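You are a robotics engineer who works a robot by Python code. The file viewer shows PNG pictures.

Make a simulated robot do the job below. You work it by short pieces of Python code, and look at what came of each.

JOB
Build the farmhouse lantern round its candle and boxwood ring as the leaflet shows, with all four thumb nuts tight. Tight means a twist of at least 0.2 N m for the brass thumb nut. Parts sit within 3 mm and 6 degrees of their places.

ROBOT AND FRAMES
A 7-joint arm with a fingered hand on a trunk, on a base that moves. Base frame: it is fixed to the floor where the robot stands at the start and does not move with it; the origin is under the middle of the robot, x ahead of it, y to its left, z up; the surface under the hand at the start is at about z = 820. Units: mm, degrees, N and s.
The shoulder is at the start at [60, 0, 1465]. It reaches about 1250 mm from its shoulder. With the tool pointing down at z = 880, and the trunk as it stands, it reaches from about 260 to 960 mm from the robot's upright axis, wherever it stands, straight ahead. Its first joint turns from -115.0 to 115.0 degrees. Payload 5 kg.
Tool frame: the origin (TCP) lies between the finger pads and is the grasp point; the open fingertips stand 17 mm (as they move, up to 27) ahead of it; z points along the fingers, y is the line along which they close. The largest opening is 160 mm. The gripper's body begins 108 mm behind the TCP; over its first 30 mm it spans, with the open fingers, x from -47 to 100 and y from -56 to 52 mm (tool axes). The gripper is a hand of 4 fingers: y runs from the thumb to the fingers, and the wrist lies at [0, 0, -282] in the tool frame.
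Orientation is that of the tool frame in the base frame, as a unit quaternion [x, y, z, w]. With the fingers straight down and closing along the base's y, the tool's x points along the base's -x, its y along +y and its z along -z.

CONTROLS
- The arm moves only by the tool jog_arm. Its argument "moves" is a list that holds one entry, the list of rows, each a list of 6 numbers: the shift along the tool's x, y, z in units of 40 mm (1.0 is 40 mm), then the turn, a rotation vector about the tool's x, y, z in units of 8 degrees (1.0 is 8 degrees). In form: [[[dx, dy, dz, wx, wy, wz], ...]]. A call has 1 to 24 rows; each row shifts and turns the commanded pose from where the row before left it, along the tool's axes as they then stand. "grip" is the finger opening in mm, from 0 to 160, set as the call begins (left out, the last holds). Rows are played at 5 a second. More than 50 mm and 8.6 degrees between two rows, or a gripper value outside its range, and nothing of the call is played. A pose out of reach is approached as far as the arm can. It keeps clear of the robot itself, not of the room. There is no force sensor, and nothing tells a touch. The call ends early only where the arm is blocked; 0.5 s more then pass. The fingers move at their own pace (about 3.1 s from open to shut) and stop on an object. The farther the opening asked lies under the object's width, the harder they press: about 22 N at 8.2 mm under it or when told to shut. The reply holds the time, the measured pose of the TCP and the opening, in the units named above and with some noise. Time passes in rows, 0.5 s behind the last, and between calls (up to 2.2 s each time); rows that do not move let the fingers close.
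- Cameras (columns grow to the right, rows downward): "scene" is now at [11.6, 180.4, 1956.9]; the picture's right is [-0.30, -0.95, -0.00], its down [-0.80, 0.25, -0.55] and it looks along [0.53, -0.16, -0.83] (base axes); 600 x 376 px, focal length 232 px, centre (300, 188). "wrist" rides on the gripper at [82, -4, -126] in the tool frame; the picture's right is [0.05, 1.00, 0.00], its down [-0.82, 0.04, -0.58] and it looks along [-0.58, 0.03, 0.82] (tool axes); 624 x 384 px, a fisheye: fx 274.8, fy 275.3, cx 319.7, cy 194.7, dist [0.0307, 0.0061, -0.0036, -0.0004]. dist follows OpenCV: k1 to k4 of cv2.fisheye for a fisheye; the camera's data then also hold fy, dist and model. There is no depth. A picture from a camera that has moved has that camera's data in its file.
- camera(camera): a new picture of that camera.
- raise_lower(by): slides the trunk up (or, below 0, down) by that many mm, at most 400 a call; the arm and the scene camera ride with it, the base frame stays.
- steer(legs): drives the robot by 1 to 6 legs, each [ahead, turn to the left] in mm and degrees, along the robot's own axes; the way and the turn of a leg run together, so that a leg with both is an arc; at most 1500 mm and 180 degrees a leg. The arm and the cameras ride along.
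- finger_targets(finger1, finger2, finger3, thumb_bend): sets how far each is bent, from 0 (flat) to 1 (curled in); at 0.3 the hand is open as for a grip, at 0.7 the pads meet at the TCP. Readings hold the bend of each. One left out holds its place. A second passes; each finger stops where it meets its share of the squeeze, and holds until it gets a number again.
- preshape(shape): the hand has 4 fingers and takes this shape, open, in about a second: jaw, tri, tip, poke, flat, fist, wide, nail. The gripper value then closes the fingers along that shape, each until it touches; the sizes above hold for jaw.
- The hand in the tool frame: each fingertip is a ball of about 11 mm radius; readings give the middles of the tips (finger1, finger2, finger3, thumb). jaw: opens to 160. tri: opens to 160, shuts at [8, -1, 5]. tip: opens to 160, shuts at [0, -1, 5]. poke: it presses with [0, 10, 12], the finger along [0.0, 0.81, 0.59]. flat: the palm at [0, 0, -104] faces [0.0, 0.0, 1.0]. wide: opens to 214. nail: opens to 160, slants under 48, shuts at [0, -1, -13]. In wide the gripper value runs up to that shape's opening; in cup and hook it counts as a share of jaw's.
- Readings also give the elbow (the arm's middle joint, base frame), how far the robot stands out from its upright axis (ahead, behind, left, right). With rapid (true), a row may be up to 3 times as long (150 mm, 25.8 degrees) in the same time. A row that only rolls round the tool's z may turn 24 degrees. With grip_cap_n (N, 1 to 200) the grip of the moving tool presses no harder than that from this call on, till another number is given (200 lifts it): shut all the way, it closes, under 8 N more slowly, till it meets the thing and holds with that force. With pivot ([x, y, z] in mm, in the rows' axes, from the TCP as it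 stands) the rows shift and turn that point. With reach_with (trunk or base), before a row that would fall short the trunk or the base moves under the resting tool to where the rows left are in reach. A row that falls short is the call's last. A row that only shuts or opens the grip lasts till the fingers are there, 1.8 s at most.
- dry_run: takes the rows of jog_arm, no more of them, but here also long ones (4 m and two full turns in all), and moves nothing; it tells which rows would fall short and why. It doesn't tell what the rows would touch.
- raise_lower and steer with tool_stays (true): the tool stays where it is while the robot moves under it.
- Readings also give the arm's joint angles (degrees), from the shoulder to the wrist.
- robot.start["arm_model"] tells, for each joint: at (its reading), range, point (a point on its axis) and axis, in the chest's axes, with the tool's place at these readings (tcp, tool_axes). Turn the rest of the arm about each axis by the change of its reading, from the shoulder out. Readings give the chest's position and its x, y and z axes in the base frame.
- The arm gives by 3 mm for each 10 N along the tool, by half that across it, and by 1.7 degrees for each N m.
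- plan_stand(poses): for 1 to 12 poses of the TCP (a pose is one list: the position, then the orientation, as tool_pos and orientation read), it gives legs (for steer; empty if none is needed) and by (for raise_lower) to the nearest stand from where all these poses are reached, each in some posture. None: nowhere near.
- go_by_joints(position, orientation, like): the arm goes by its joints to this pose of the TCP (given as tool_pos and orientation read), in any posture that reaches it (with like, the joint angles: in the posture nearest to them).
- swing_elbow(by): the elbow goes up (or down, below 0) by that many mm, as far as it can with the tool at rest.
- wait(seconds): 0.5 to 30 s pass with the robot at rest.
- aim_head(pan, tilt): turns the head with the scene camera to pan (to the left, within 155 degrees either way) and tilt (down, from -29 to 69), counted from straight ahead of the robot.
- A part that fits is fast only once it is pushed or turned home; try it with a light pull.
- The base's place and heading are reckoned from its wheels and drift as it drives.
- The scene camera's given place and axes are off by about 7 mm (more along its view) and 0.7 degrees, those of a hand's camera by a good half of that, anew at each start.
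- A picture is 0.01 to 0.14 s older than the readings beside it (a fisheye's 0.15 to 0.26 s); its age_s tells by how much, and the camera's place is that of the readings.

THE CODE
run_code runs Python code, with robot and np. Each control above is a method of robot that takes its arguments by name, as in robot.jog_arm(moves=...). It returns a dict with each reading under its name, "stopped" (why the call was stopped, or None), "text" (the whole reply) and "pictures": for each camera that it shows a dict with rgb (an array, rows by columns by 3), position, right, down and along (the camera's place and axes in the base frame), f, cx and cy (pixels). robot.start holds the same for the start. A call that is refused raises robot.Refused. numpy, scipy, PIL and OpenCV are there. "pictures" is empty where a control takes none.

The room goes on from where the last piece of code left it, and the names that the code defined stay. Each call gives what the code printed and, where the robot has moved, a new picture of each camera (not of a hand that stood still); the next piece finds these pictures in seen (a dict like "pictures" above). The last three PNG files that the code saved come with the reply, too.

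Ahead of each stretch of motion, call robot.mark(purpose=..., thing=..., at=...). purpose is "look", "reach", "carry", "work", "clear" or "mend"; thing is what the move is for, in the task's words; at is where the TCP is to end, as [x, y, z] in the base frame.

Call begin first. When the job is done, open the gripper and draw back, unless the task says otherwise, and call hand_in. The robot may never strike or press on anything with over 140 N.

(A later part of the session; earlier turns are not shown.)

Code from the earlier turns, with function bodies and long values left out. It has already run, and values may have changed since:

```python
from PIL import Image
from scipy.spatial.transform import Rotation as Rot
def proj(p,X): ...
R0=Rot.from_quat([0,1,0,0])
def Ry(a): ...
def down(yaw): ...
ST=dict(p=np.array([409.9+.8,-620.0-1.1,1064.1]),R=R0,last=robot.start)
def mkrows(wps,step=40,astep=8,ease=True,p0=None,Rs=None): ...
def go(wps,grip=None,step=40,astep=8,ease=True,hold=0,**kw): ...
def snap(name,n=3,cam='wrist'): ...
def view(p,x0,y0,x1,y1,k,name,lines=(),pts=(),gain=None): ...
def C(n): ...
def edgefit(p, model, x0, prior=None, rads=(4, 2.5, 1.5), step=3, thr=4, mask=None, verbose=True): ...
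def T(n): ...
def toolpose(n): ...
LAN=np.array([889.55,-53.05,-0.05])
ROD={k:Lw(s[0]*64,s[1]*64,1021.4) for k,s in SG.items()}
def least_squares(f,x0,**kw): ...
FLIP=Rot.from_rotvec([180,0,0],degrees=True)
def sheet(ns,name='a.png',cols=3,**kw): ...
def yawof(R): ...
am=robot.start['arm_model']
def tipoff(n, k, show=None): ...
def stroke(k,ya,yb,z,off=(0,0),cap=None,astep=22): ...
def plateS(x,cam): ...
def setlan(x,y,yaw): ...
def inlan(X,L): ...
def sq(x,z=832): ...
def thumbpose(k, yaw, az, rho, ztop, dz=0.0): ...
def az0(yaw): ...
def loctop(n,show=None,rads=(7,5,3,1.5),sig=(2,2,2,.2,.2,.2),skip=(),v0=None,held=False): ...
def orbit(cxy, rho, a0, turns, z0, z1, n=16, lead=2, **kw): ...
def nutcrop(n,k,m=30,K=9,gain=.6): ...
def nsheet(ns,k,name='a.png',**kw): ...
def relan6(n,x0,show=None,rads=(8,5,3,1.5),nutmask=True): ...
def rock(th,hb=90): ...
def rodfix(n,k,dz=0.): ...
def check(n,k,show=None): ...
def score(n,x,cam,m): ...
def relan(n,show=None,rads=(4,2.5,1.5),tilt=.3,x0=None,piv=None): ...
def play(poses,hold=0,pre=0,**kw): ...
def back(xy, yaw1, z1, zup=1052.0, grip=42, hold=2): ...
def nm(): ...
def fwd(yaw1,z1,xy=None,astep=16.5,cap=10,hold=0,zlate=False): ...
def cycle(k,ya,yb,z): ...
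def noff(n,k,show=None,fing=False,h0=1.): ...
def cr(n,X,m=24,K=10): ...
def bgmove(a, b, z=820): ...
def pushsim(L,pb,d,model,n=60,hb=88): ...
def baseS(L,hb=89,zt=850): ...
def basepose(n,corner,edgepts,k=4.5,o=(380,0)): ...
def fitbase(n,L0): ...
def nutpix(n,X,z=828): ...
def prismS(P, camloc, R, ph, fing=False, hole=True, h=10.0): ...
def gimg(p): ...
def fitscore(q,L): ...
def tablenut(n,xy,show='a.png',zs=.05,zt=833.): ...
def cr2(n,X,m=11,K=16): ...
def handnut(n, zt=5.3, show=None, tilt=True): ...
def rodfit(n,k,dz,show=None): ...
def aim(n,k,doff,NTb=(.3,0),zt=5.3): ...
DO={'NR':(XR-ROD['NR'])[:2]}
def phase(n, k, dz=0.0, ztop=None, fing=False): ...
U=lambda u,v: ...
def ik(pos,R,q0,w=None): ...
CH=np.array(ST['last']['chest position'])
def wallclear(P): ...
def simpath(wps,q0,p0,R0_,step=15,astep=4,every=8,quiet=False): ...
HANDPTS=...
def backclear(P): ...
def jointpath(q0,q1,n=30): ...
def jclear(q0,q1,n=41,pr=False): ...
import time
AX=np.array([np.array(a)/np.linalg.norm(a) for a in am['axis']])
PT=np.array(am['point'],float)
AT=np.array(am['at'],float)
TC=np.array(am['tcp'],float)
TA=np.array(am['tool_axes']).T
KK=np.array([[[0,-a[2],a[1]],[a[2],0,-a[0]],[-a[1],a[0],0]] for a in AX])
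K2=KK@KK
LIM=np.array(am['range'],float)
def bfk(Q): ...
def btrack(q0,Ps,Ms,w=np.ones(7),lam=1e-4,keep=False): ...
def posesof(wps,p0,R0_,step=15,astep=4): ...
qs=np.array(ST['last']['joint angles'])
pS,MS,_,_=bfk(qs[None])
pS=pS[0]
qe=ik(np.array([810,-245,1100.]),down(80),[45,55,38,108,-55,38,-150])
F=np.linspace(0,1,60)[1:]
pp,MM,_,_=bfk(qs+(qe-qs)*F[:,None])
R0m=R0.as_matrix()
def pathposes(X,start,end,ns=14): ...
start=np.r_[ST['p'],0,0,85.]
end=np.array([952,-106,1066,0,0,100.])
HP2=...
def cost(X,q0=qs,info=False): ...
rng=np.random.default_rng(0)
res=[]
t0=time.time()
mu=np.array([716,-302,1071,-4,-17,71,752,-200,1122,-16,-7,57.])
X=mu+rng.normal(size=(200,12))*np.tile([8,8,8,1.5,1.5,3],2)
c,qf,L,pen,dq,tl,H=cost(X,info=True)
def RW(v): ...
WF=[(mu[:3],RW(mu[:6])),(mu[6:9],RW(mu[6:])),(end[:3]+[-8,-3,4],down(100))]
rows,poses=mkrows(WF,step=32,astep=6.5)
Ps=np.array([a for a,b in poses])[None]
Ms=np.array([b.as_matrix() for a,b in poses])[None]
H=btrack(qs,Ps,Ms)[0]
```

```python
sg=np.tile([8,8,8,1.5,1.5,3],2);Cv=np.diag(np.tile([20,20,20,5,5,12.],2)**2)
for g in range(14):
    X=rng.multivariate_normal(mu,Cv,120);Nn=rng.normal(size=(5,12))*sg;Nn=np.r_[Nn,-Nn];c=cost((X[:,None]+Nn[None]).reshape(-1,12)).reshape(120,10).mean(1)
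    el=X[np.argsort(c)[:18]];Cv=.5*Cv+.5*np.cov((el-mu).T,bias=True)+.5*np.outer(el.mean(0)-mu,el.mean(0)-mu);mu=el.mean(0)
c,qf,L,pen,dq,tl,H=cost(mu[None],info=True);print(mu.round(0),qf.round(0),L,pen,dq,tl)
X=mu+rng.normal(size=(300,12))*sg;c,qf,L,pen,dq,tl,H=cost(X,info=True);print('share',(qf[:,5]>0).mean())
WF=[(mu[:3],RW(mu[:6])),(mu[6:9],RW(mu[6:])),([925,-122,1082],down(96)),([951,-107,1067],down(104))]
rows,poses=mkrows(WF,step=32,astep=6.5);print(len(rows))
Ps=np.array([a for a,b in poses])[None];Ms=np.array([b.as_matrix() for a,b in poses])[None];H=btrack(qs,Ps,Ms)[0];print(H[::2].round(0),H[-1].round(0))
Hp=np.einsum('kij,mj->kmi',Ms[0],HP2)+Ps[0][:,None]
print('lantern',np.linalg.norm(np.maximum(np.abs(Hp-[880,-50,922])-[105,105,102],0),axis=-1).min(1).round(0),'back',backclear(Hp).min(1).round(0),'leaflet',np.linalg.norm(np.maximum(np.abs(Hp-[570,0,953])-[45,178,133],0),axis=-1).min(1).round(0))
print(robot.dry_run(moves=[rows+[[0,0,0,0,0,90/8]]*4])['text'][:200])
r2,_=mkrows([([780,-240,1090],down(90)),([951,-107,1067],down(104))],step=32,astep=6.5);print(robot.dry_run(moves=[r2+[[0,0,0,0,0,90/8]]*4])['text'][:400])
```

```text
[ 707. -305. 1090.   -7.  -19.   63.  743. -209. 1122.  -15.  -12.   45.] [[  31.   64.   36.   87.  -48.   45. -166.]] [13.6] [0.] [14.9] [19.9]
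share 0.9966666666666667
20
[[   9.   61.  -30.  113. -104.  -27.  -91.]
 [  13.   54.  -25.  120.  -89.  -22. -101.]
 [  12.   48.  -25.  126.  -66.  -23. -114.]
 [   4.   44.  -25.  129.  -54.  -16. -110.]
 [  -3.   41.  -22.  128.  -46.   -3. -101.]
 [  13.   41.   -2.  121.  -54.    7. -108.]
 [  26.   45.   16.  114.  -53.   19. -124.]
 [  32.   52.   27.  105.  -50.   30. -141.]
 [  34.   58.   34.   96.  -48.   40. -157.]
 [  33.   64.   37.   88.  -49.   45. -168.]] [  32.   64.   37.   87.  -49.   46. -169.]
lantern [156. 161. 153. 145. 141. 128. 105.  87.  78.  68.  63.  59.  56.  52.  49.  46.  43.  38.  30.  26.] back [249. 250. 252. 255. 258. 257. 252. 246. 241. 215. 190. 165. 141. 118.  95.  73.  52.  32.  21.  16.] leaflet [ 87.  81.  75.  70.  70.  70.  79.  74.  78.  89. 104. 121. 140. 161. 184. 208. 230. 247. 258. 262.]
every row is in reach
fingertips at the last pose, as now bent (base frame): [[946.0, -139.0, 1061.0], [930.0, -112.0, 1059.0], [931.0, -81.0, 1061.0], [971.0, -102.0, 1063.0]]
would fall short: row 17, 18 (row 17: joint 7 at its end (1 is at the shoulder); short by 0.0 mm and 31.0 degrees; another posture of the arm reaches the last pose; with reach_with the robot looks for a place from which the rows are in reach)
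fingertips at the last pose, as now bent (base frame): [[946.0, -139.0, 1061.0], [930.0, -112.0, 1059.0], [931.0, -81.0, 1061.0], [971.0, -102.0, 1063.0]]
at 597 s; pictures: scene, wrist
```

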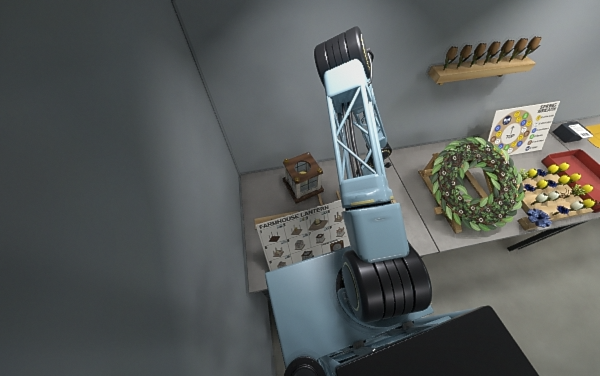

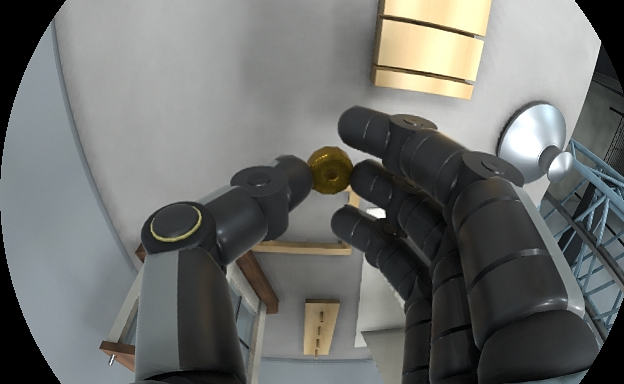

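```python
WF[-1]=([947,-107,1068],down(104));robot.mark(purpose='carry',thing='brass thumb nut',at=[947.,-107.,1068.])
r=go(WF,step=32,astep=6.5,hold=2);ST['yaw']=104.;print(r['elbow'])
n='k26';snap(n,n=5);x=relan(n,show='a.png',piv=LAN[:2]);print(x.round(2));setlan(*x[:3]);X=rodfit(n,'FR',x[3],show='b.png');NT,tl=handnut(n,zt=5.5,show='c.png');pt,Rt=toolpose(n);print(pt,ROD['FR'])
```

```text
t 601.6 pos [947.7, -106.2, 1067.2] err [ 0.7  0.8 -0.8] rot err [-0.   0.2 -0.8] w 14.8 q [31.9, 64.2, 36.8, 87.4, -49.2, 45.7, -168.1] stop None
[618.3, -222.5, 1649.2]
fit [879.18, -49.83, 8.97, 0.5, 0.02, -0.14] sd [0.13, 0.22, 0.1, 0.49, 0.21, 0.24] n 92 med 0.1
[879.2 -49.8   9.    0.5   0.   -0.1]
  rod FR - model [ 0.5 -0.8] in lantern [ 0.4 -0.8] r 3.05
  k26 nut top in tool [1.4, 0.12, 5.5] phase 12.9 tilt 11.1
[ 947.4 -106.8 1068.2] [ 952.4 -103.1 1021.4]
at 602 s; pictures: scene, wrist, a.png, b.png, c.png
```

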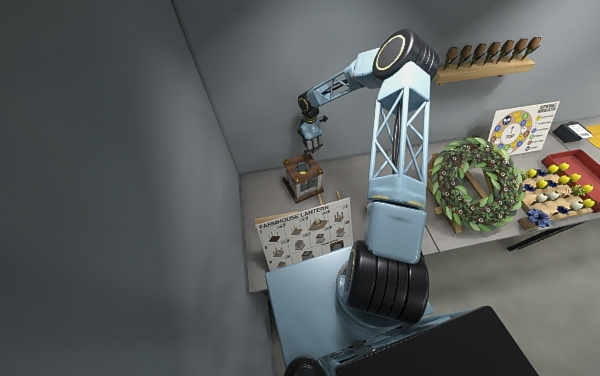

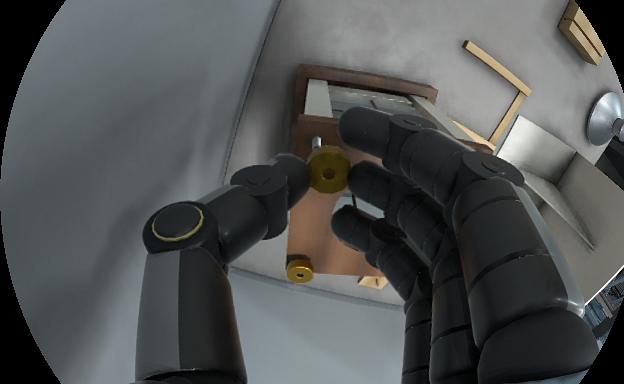

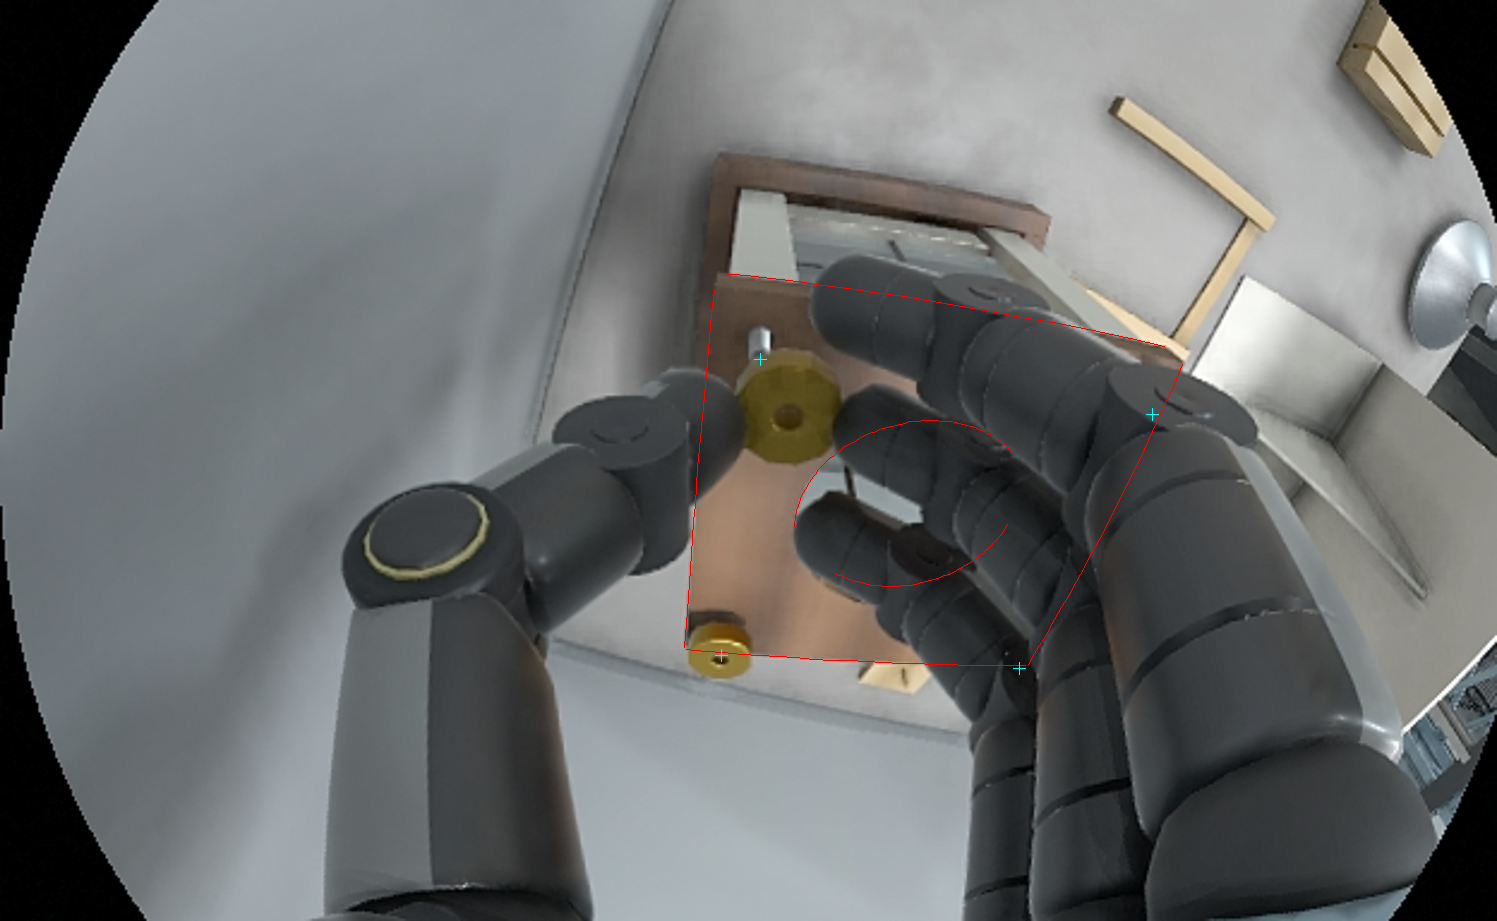

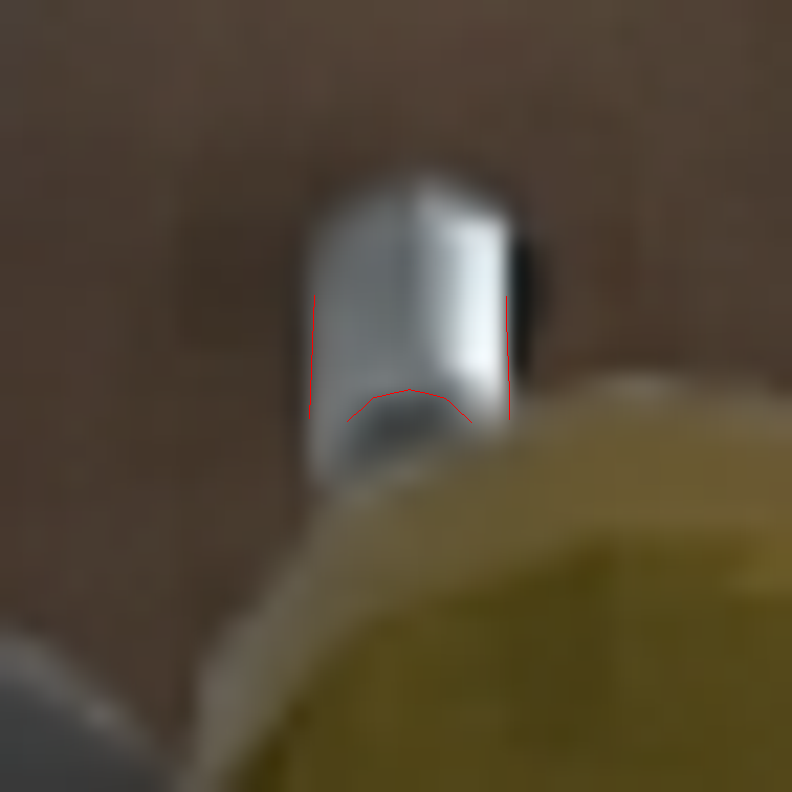

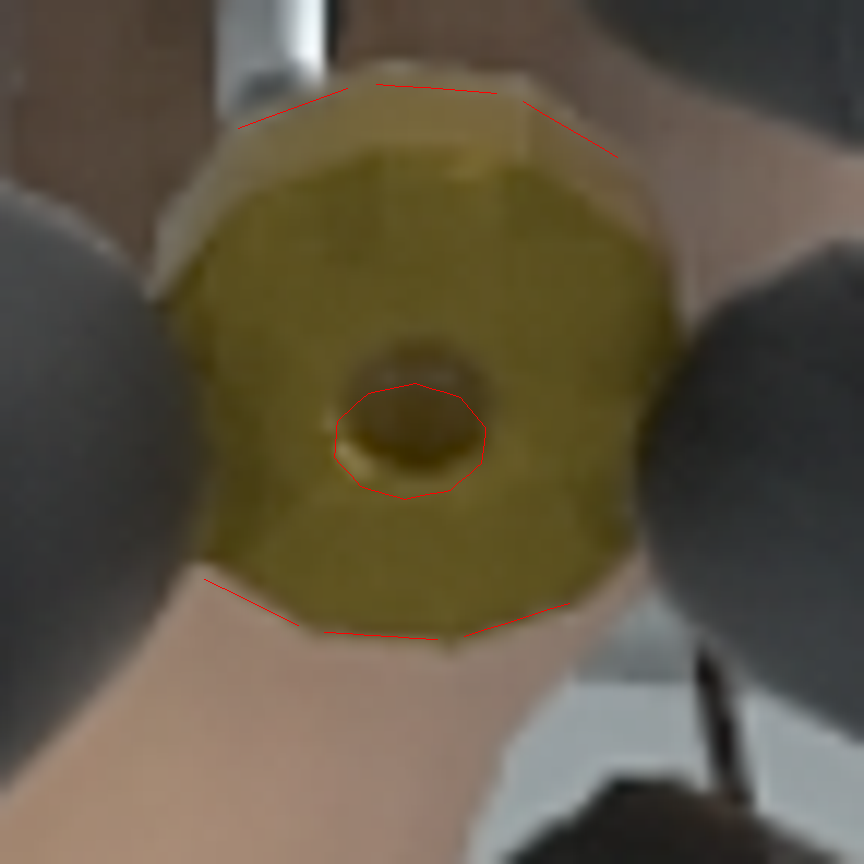

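```python
def handnut2(n,zt=5.5,show=None,x0=(2.8,.2),zs=1.5,ts=6):
    p=T(n);q=gimg(p);best=None
    mkP=lambda x:(lambda a,b_,z:np.r_[x[0],x[1],x[4]]+(Ry(x[3])*FLIP).apply([a,b_,z]))
    cam=FLIP.inv().apply(p['position']-[0,0,zt])
    for ph0 in(5,15,25):
        md=lambda x:prismS(mkP(x),cam,12.85,(ph0,x[2]),fing=True,hole=True)
        x,L=edgefit(q,md,[x0[0],x0[1],ph0,0,zt],rads=(2.5,1.5,1.2),step=1,thr=3,verbose=False,prior=lambda x:[x[3]/ts,(x[4]-zt)/zs]);sc=fitscore(q,L)
        if best is None or sc>best[0]:best=(sc,x,L)
    sc,x,L=best;print('  %s nut top in tool'%n,np.r_[x[:2],x[4]].round(2).tolist(),'phase %.1f tilt %.1f'%(x[2]%30,x[3]))
    if show:view(p,330-36,176-36,330+36,176+36,12,show,lines=L,gain=.7)
    return np.r_[x[:2],x[4]],x[3]
for zs in(.05,1.5,4):handnut2('k26',zs=zs,show='a.png' if zs==1.5 else None)
handnut2('k25',x0=(2.5,1));handnut2('k24',x0=(2,.2));handnut2('k20',x0=(.8,1.2))
for n_ in['k16','k17','k18']:handnut2(n_,x0=(.8,1.))
print(ST['last']['fingertips']);sheet(['k24','k25','k26','k16','k17','k20'],'b.png')
```

```text
k26 nut top in tool [3.0, 0.45, 5.53] phase 13.1 tilt 1.2
  k26 nut top in tool [0.85, 0.58, 9.51] phase 13.6 tilt -3.0
  k26 nut top in tool [0.66, 0.59, 9.82] phase 13.3 tilt -3.3
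  k25 nut top in tool [1.0, 1.31, 7.65] phase 14.1 tilt 2.2
  k24 nut top in tool [1.78, 0.29, 6.25] phase 12.0 tilt -2.5
  k20 nut top in tool [-0.77, 1.47, 8.09] phase 12.9 tilt 0.9
  k16 nut top in tool [-2.1, 0.89, 9.73] phase 13.8 tilt -1.3
  k17 nut top in tool [-1.36, 0.67, 8.51] phase 8.9 tilt -0.8
  k18 nut top in tool [-0.47, 0.62, 6.97] phase 10.8 tilt 0.9
[[30.5, 13.0, 5.3], [0.7, 21.2, 5.6], [-29.8, 14.6, 5.8], [0.2, -21.0, 3.8]]
at 602 s; pictures: a.png, b.png
```

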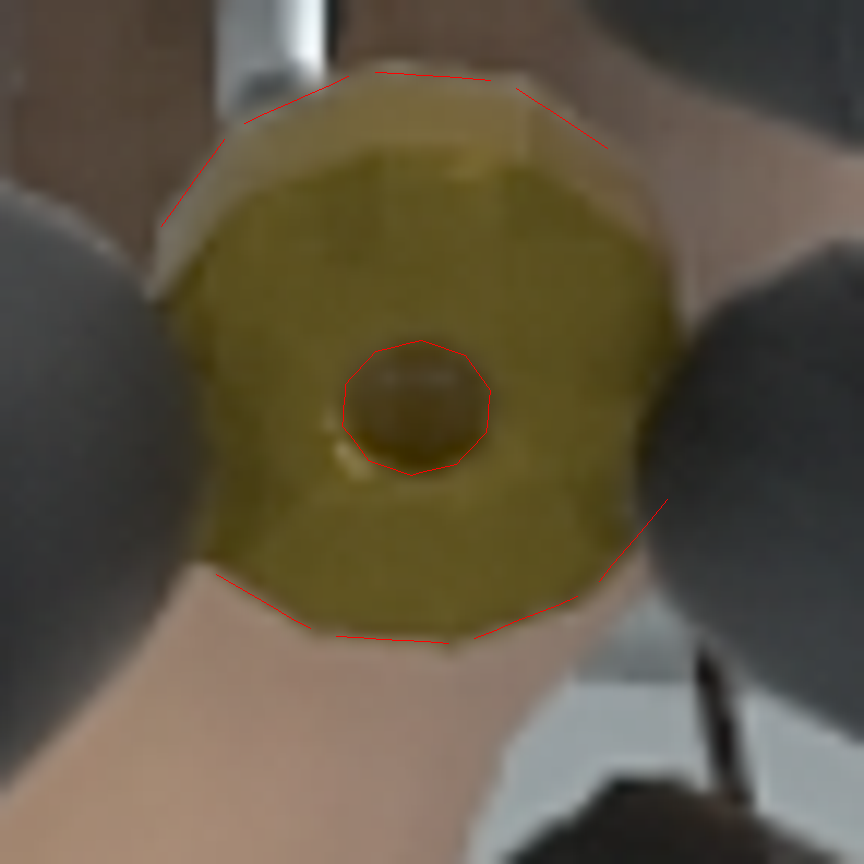

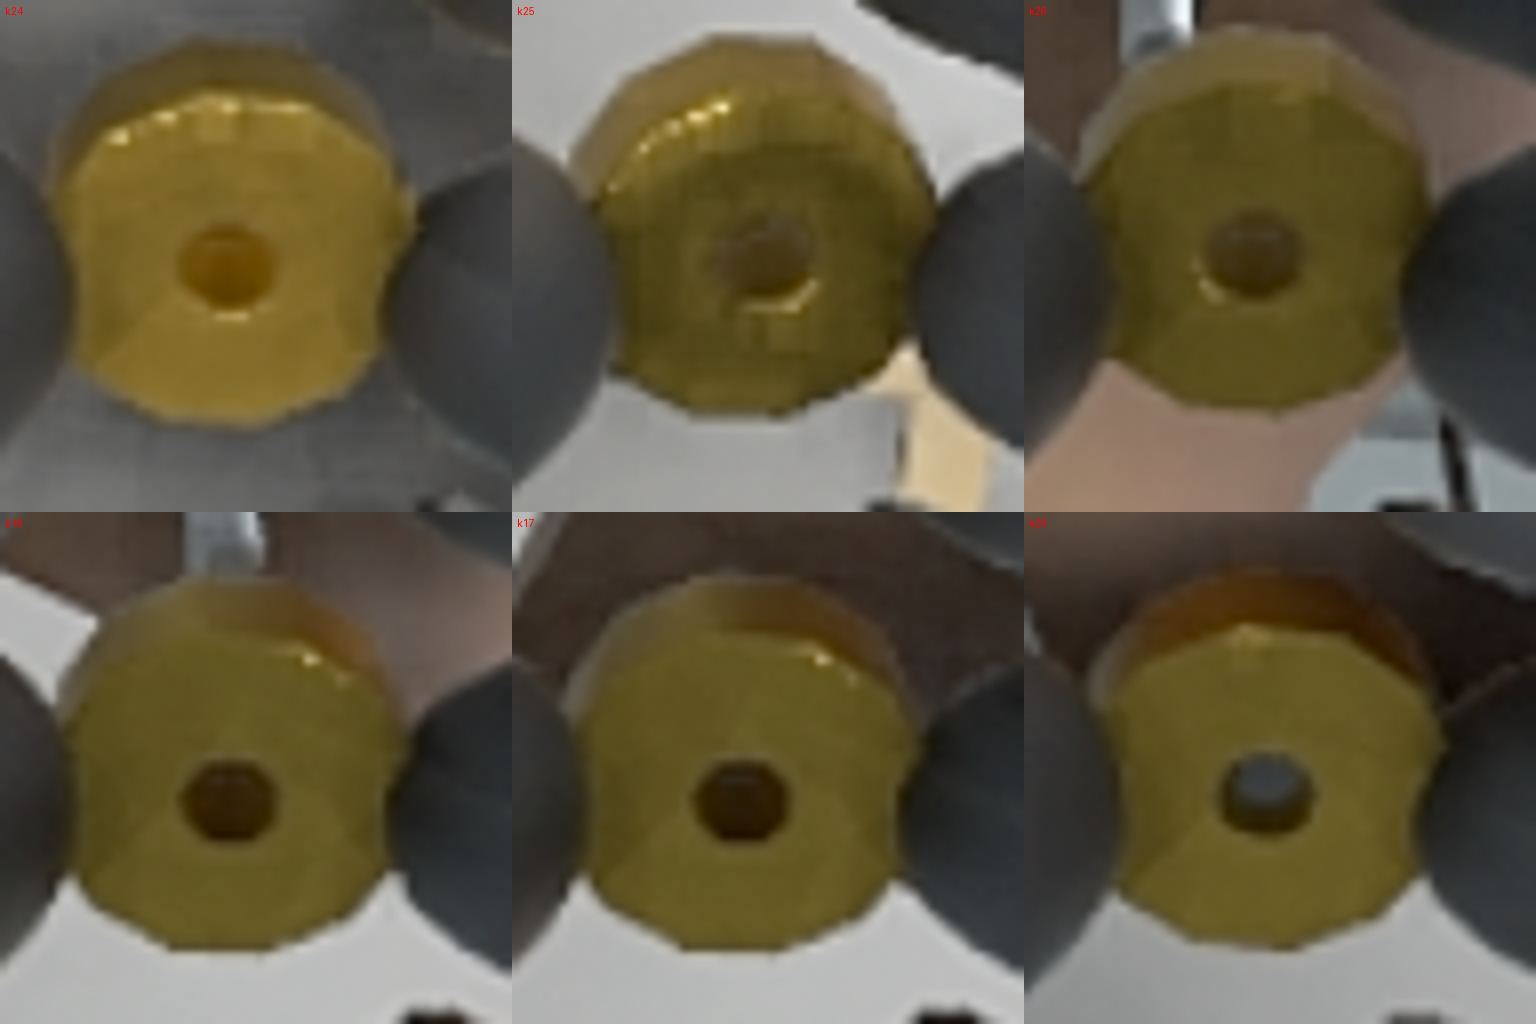

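```python
DO['FR']=np.array([.5,-.8])
def aim2(n,k,doff,zt=5.9,fresh=True,x0=(2.8,.4),show=None):
    if fresh:snap(n,n=5)
    x=relan(n,piv=LAN[:2]);setlan(*x[:3]);pt,Rt=toolpose(n);pt=pt-[0,0,x[3]];NT,tl=handnut2(n,zt=zt,zs=.05,x0=x0,show=show)
    und=NT+[.3,0,12.5];e=ROD[k]+np.r_[doff,0]-(pt+Rt.apply(und))
    print('  lantern',x.round(2).tolist(),'\n  hand',pt.round(2).tolist(),'rod tip - nut underside: world',e.round(2).tolist(),'tool',Rt.inv().apply(e).round(2).tolist(),'cmd-act',(ST['p']-pt).round(2).tolist());return e,pt,Rt
e,pt,Rt=aim2('k26','FR',DO['FR'],fresh=False)
cmd=ST['p']+e+[0,0,4.2]
robot.mark(purpose='carry',thing='brass thumb nut',at=[float(cmd[0]),float(cmd[1]),1029.])
r=go([(np.r_[cmd[:2],cmd[2]+8],None),(cmd,None)],step=9,hold=2)
e,pt,Rt=aim2('k27','FR',DO['FR'],show='a.png');print(r['fingertips'])
```

```text
fit [879.16, -49.85, 8.96, 0.55, -0.0, -0.17] sd [0.14, 0.22, 0.1, 0.5, 0.21, 0.25] n 90 med 0.1
  k26 nut top in tool [2.79, 0.48, 5.92] phase 12.5 tilt 0.8
  lantern [879.16, -49.85, 8.96, 0.55, -0.0, -0.17] 
  hand [947.44, -106.8, 1067.69] rod tip - nut underside: world [5.18, 6.01, -27.86] tool [-4.64, -6.47, 27.85] cmd-act [-0.44, -0.2, 0.31]
t 603.2 pos [951.6, -100.9, 1042.8] err [-0.6  0.1 -1.5] rot err [-0.1  0.1 -0.9] w 14.8 q [30.6, 66.3, 35.8, 86.0, -50.0, 44.5, -167.5] stop None
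fit [879.93, -50.3, 8.94, 0.55, 0.04, -0.1] sd [0.08, 0.3, 0.09, 0.61, 0.28, 0.21] n 105 med 0.12
  k27 nut top in tool [2.95, 0.54, 5.93] phase 10.2 tilt -1.0
  lantern [879.93, -50.3, 8.94, 0.55, 0.04, -0.1] 
  hand [952.56, -101.46, 1043.65] rod tip - nut underside: world [0.82, 0.37, -3.82] tool [-0.17, -0.89, 3.82] cmd-act [-0.37, 0.47, 0.68]
[[30.5, 13.0, 5.3], [0.7, 21.2, 5.6], [-29.8, 14.6, 5.8], [0.2, -21.0, 3.8]]
at 603 s; pictures: scene, wrist, a.png
```

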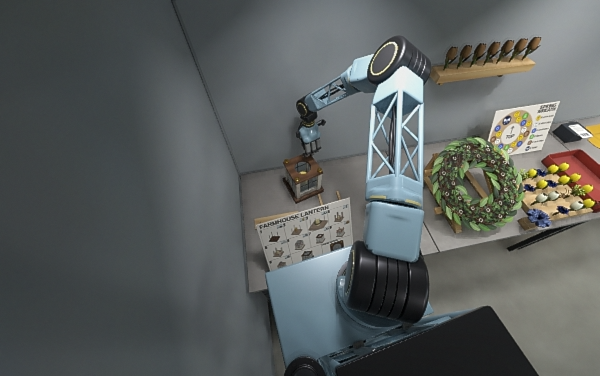

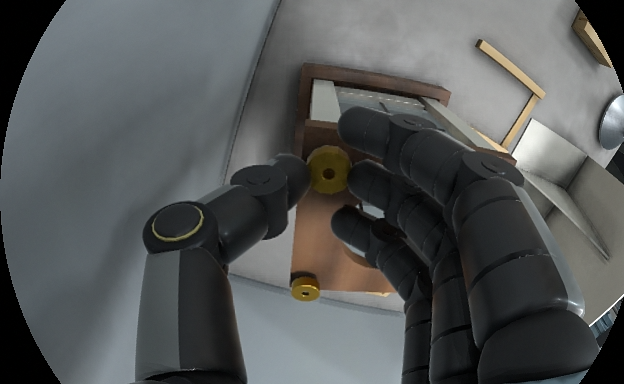

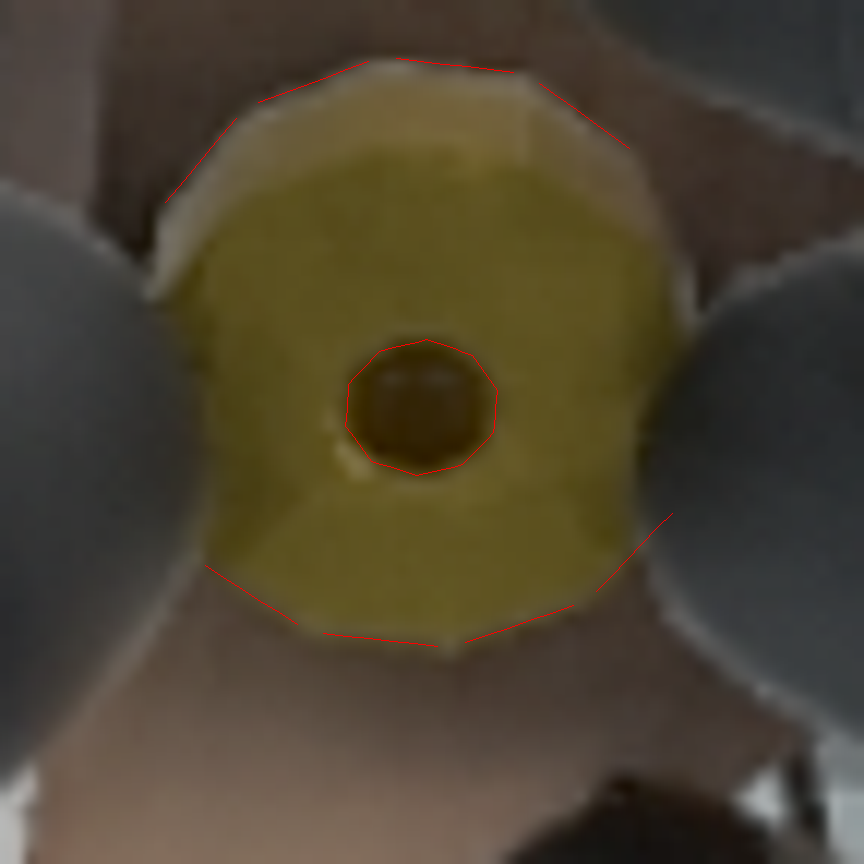

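```python
p=ST['p']+np.r_[e[:2],0];R=ST['R']
r=play([(p+[0,0,-1.5],R),(p+[0,0,-3.5],R),(p+[0,0,-5.5],R),(p+[0,0,-8],R)],hold=2)
e,pt,Rt=aim2('k28','FR',DO['FR'],show='a.png');sheet(['k26','k27','k28'],'b.png')
```

```text
t 604.9 pos [952.9, -100.1, 1038.4] err [-0.1  0.5  2.1] rot err [-0.1  0.1 -0.9] w 11.2 q [30.4, 66.8, 35.6, 85.5, -50.0, 44.5, -167.5] stop None
  elbow [632.3, -218.6, 1626.2] tips [[30.5, 13.0, 5.3], [-0.4, 16.1, 5.7], [-30.1, 13.9, 6.2], [0.6, -13.7, 1.6]]
fit [880.22, -50.84, 9.06, -0.88, -0.12, 0.17] sd [0.1, 0.16, 0.11, 0.27, 0.13, 0.23] n 88 med 0.12
  k28 nut top in tool [2.62, 0.79, 5.9] phase 29.5 tilt 0.8
  lantern [880.22, -50.84, 9.06, -0.88, -0.12, 0.17] 
  hand [953.89, -100.91, 1039.55] rod tip - nut underside: world [0.21, -0.8, 0.25] tool [0.82, -0.02, -0.25] cmd-act [-0.89, 0.29, -3.21]
at 605 s; pictures: scene, wrist, a.png, b.png
```

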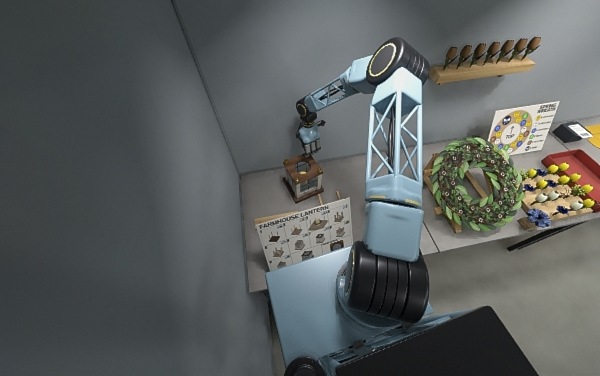

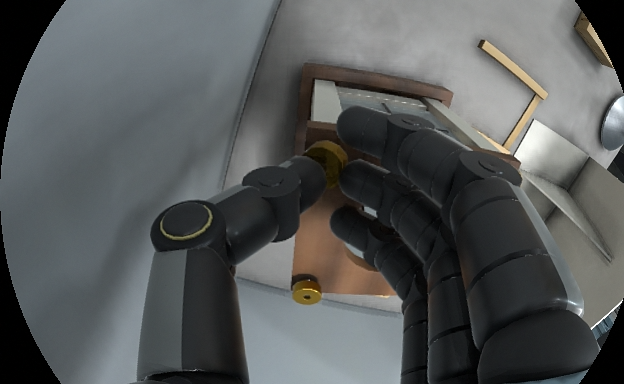

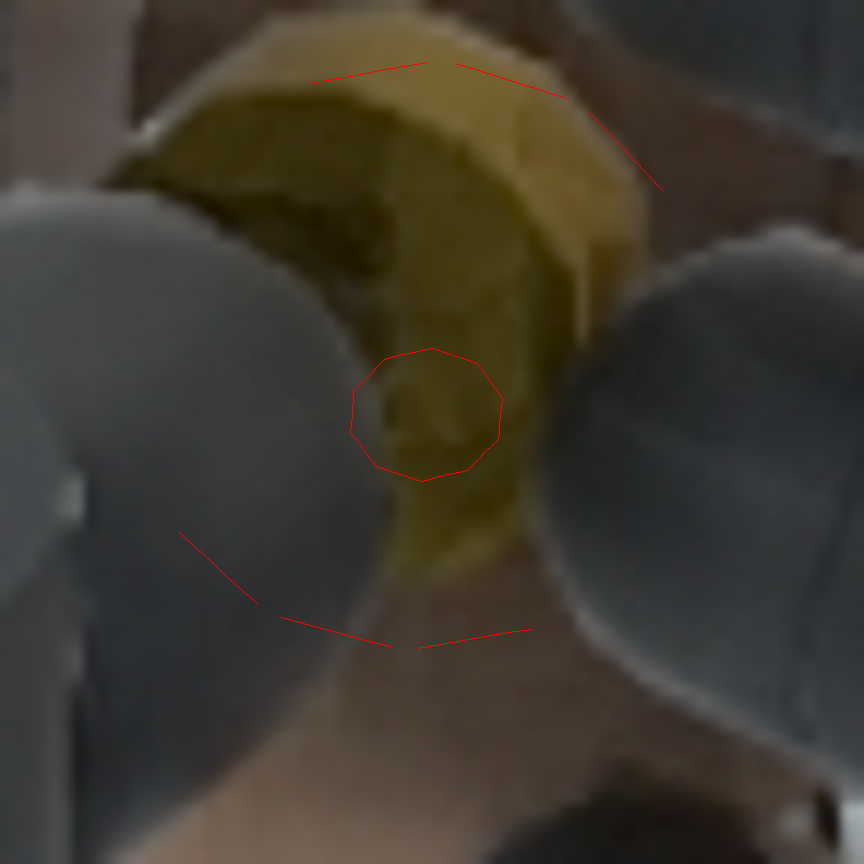

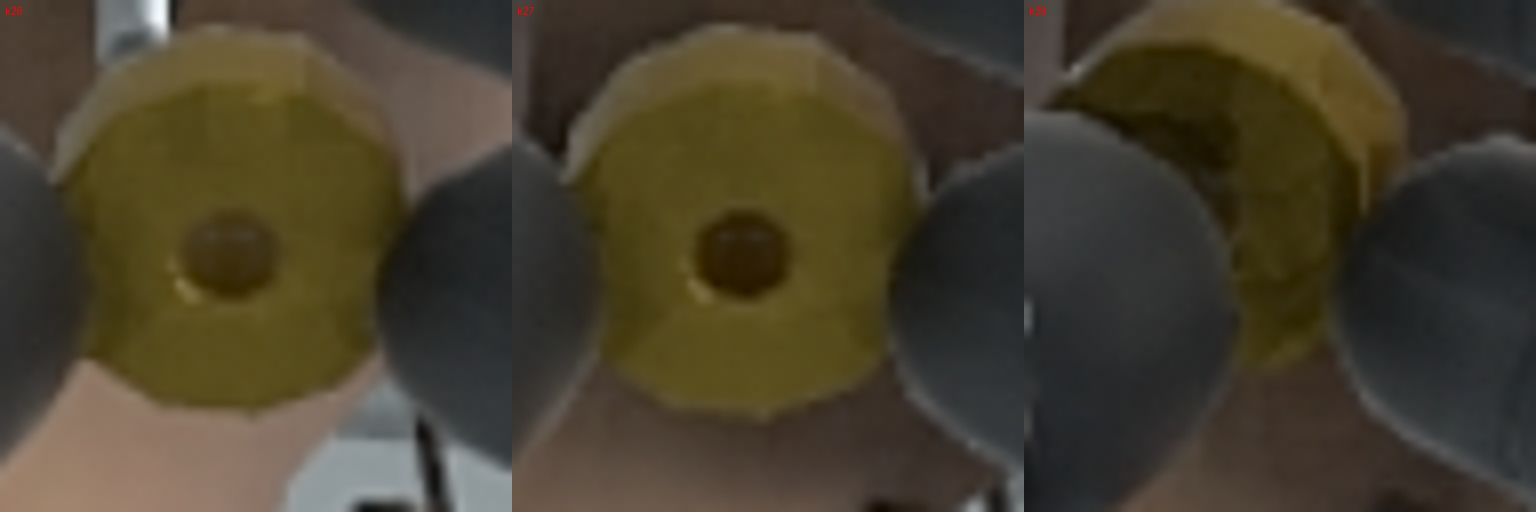

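```python
snap('k29',n=12);p=T('k29');view(p,330-50,170-45,330+50,170+45,11,'a.png',gain=.6)
ps=snap('s29',n=12,cam='scene');u,v=proj(ps,ROD['FR'])[0].astype(int);Image.fromarray(ps['rgb'][v-22:v+22,u-26:u+26]).resize((1040,880),Image.BICUBIC).save('b.png')
r=robot.camera(camera='wrist');print(r.get('fingertips'),r.get('bend'),r.get('tool_pos'))
```

```text
None None None
at 605 s; pictures: a.png, b.png
```

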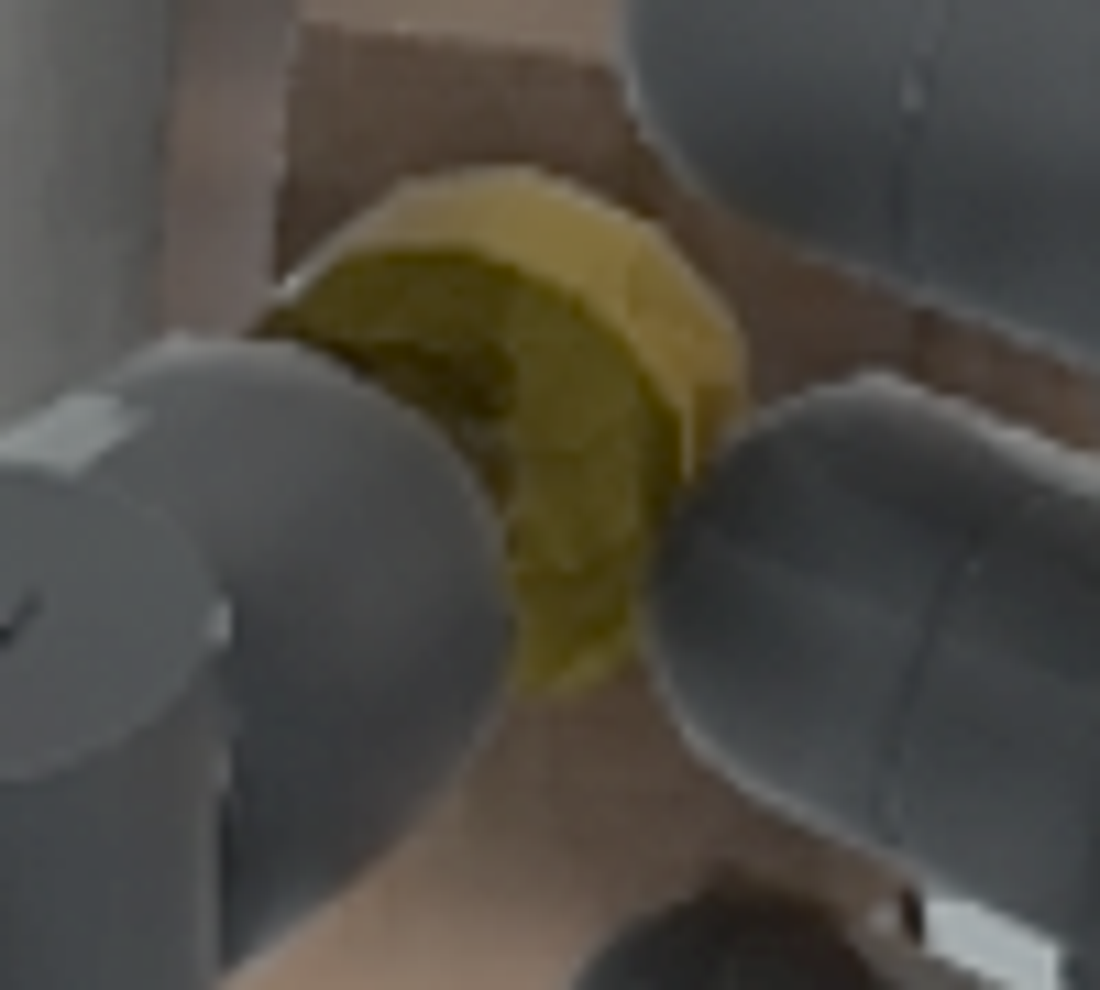

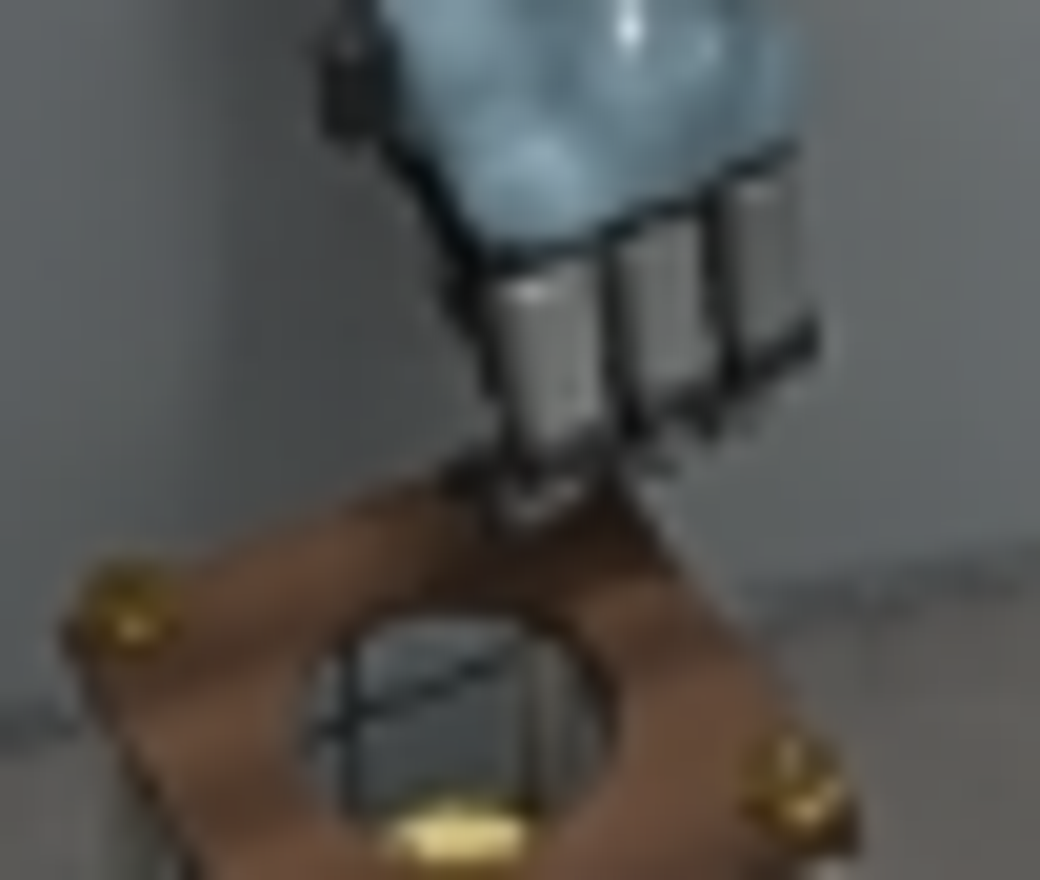

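```python
p=T('k29');o=np.array([280,125]);cv=lambda L:(np.array(L,float)+.5)/11-.5+o
top=cv([(262,325),(305,290),(350,257),(420,247),(490,252),(545,275),(595,310),(640,360),(672,410),(685,470),(630,648),(590,682),(550,700)])
bot=cv([(340,232),(400,182),(460,168),(520,167),(590,195),(650,225),(700,285),(743,345),(746,400)])
th=np.radians(np.arange(0,360,1.))
def circ(x,z,R=12.75):
    Rn=Rot.from_rotvec([x[3],x[4],0],degrees=True);return x[:3]+Rn.apply(np.c_[R*np.cos(th),R*np.sin(th),z+0*th])
def resn(x,z0):
    a=proj(p,circ(x,.3));b=proj(p,circ(x,9.7));d=lambda P_,Cc:np.linalg.norm(P_[:,None]-Cc[None],axis=2).min(1)
    return np.r_[d(top,a),d(bot,b),(x[2]-z0)*3]
x=relan('k29',piv=LAN[:2]);pt,Rt=toolpose('k29');pt=pt-[0,0,x[3]];rod=Rt.inv().apply(ROD['FR']+np.r_[DO['FR'],0]-pt);print('rod tip in tool',rod.round(2),'hand',pt.round(2))
tips=np.array(ST['last']['fingertips'])
for z0 in(6,8,10,12,14,16):
    s=least_squares(resn,[3,-5,z0,-20,0],args=(z0,),diff_step=1e-2);x=s.x;Rn=Rot.from_rotvec([x[3],x[4],0],degrees=True);l=Rn.inv().apply(rod-x[:3])
    ds=[]
    for t in(tips[1],tips[3]):
        k=Rn.inv().apply(t-x[:3]);ds.append(np.hypot(max(np.hypot(*k[:2])-12.75,0),max(-k[2],k[2]-10,0)))
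    print(x.round(1),'rms',round(np.sqrt((s.fun**2).mean()),2),'rod tip in nut',l.round(1),'tip distances (finger2, thumb)',np.round(ds,1))
    if z0==10:xb=x
L=[(c_[i],c_[(i+6)%360]) for c_ in(circ(xb,.3),circ(xb,9.7),circ(xb,0,3.45)) for i in range(0,360,12)]
view(p,330-50,170-45,330+50,170+45,11,'a.png',gain=.6,lines=L,pts=[rod])
```

```text
fit [881.6, -52.9, 10.64, 0.68, -0.18, 0.81] sd [0.17, 0.19, 0.17, 0.3, 0.15, 0.35] n 89 med 0.19
rod tip in tool [ 3.8  0.8 16.6] hand [ 953.9 -100.9 1038. ]
[  5.2  -4.1   6.2 -17.7   2.1] rms 0.91 rod tip in nut [-1.9  1.5 11.3] tip distances (finger2, thumb) [7.5 7.5]
[  4.3  -3.9   8.2 -19.8   2.1] rms 0.73 rod tip in nut [-0.9  1.6  9.5] tip distances (finger2, thumb) [7.5 9.6]
[  3.4  -3.7  10.1 -21.    2.1] rms 0.59 rod tip in nut [0.1 1.9 7.7] tip distances (finger2, thumb) [ 7.7 11.6]
[  2.5  -3.6  12.  -20.9   2. ] rms 0.5 rod tip in nut [1.  2.4 5.9] tip distances (finger2, thumb) [ 8.1 13.4]
[  1.6  -3.4  14.  -21.9   1.8] rms 0.49 rod tip in nut [2.  2.8 4. ] tip distances (finger2, thumb) [ 8.5 15.4]
[  0.7  -3.2  15.9 -22.1   1.7] rms 0.57 rod tip in nut [3.  3.4 2.2] tip distances (finger2, thumb) [ 9.3 17.2]
at 605 s; pictures: a.png
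```

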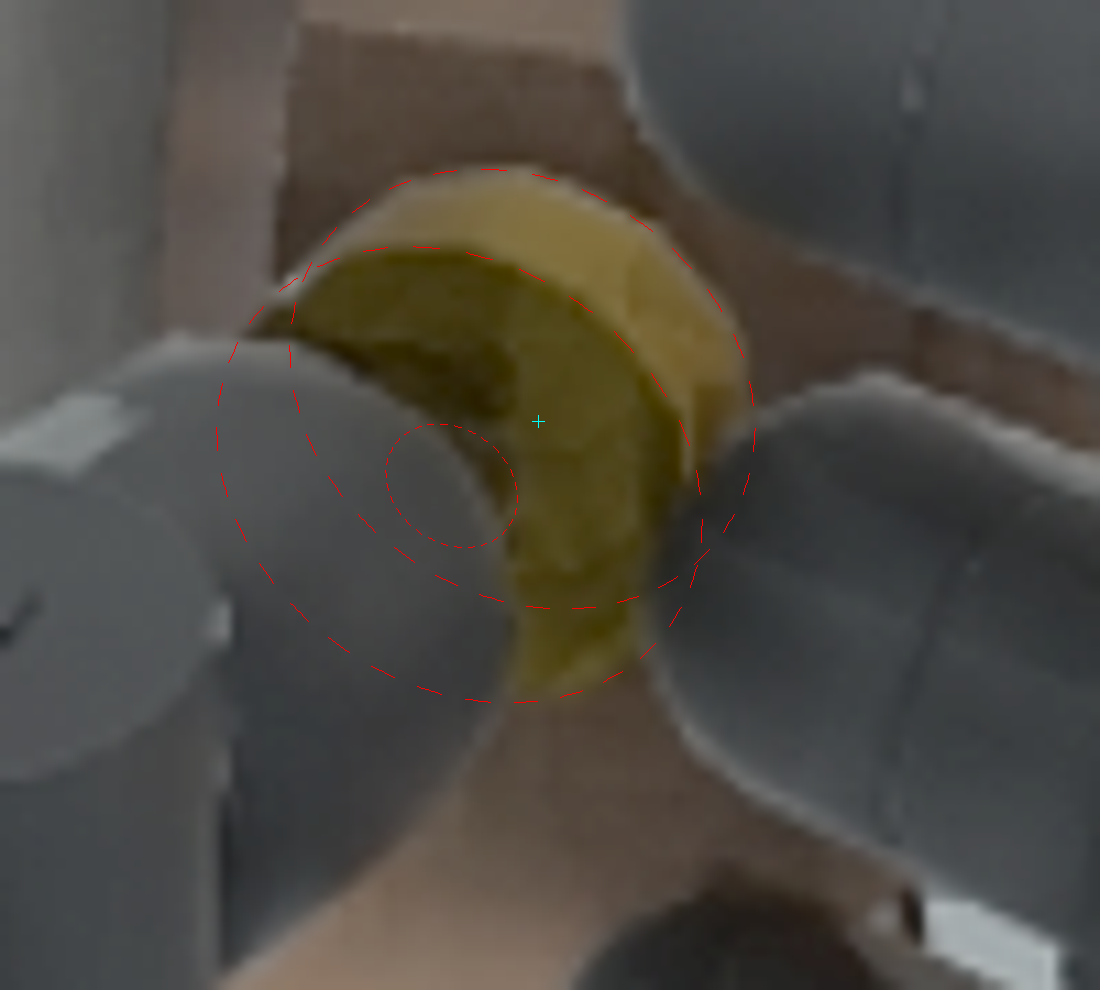

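```python
def lean(c,deg,dz=0,n=3,dy=0):
    p0,R0_=ST['p'].copy(),ST['R'];ax=R0_.apply([1,0,0]);P=[]
    for f in np.linspace(0,1,n+1)[1:]:
        Q=Rot.from_rotvec(ax*deg*f,degrees=True);P.append((c+Q.apply(p0-c)+[0,0,dz*f]+R0_.apply([0,dy*f,0]),Q*R0_))
    return P
PIV=ST['p']+ST['R'].apply([3.5,.8,15.5])
P=lean(PIV,18,n=6);print(btrack(ST['last']['joint angles'],np.array([a for a,b in P])[None],np.array([b.as_matrix() for a,b in P])[None])[0].round(0))
robot.mark(purpose='mend',thing='brass thumb nut',at=[float(v) for v in P[-1][0]])
r=play(lean(PIV,9,n=4,dy=.5),hold=2)
snap('k30',n=8);view(T('k30'),330-50,170-45,330+50,170+45,11,'a.png',gain=.6)
x=relan('k30',piv=LAN[:2],show='b.png');pt,Rt=toolpose('k30');print(pt,Rt.inv().apply(ROD['FR']+np.r_[DO['FR'],x[3]]-pt).round(2))
```

```text
[[  32.   66.   35.   88.  -52.   40. -167.]
 [  32.   65.   35.   91.  -53.   35. -165.]
 [  32.   64.   33.   93.  -55.   31. -163.]
 [  33.   63.   32.   96.  -57.   26. -160.]
 [  32.   61.   30.   98.  -60.   21. -158.]
 [  31.   60.   27.  100.  -62.   15. -154.]]
t 606.7 pos [950.0, -101.1, 1037.7] err [-0.2  0.2  1.4] rot err [-0.4 -0.  -0.8] w 10.3 q [31.8, 63.4, 32.9, 93.4, -55.3, 30.6, -161.7] stop None
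  elbow [615.9, -226.0, 1656.8] tips [[29.5, 13.3, 6.1], [-0.4, 16.1, 5.7], [-30.1, 13.9, 6.2], [0.2, -17.1, 2.9]]
fit [879.34, -50.9, 8.91, 1.45, -1.3, -0.24] sd [0.09, 0.17, 0.11, 0.21, 0.1, 0.2] n 100 med 0.1
[ 950.  -101.5 1037.3] [ 4.1 -0.8 14.7]
at 607 s; pictures: scene, wrist, a.png, b.png
```

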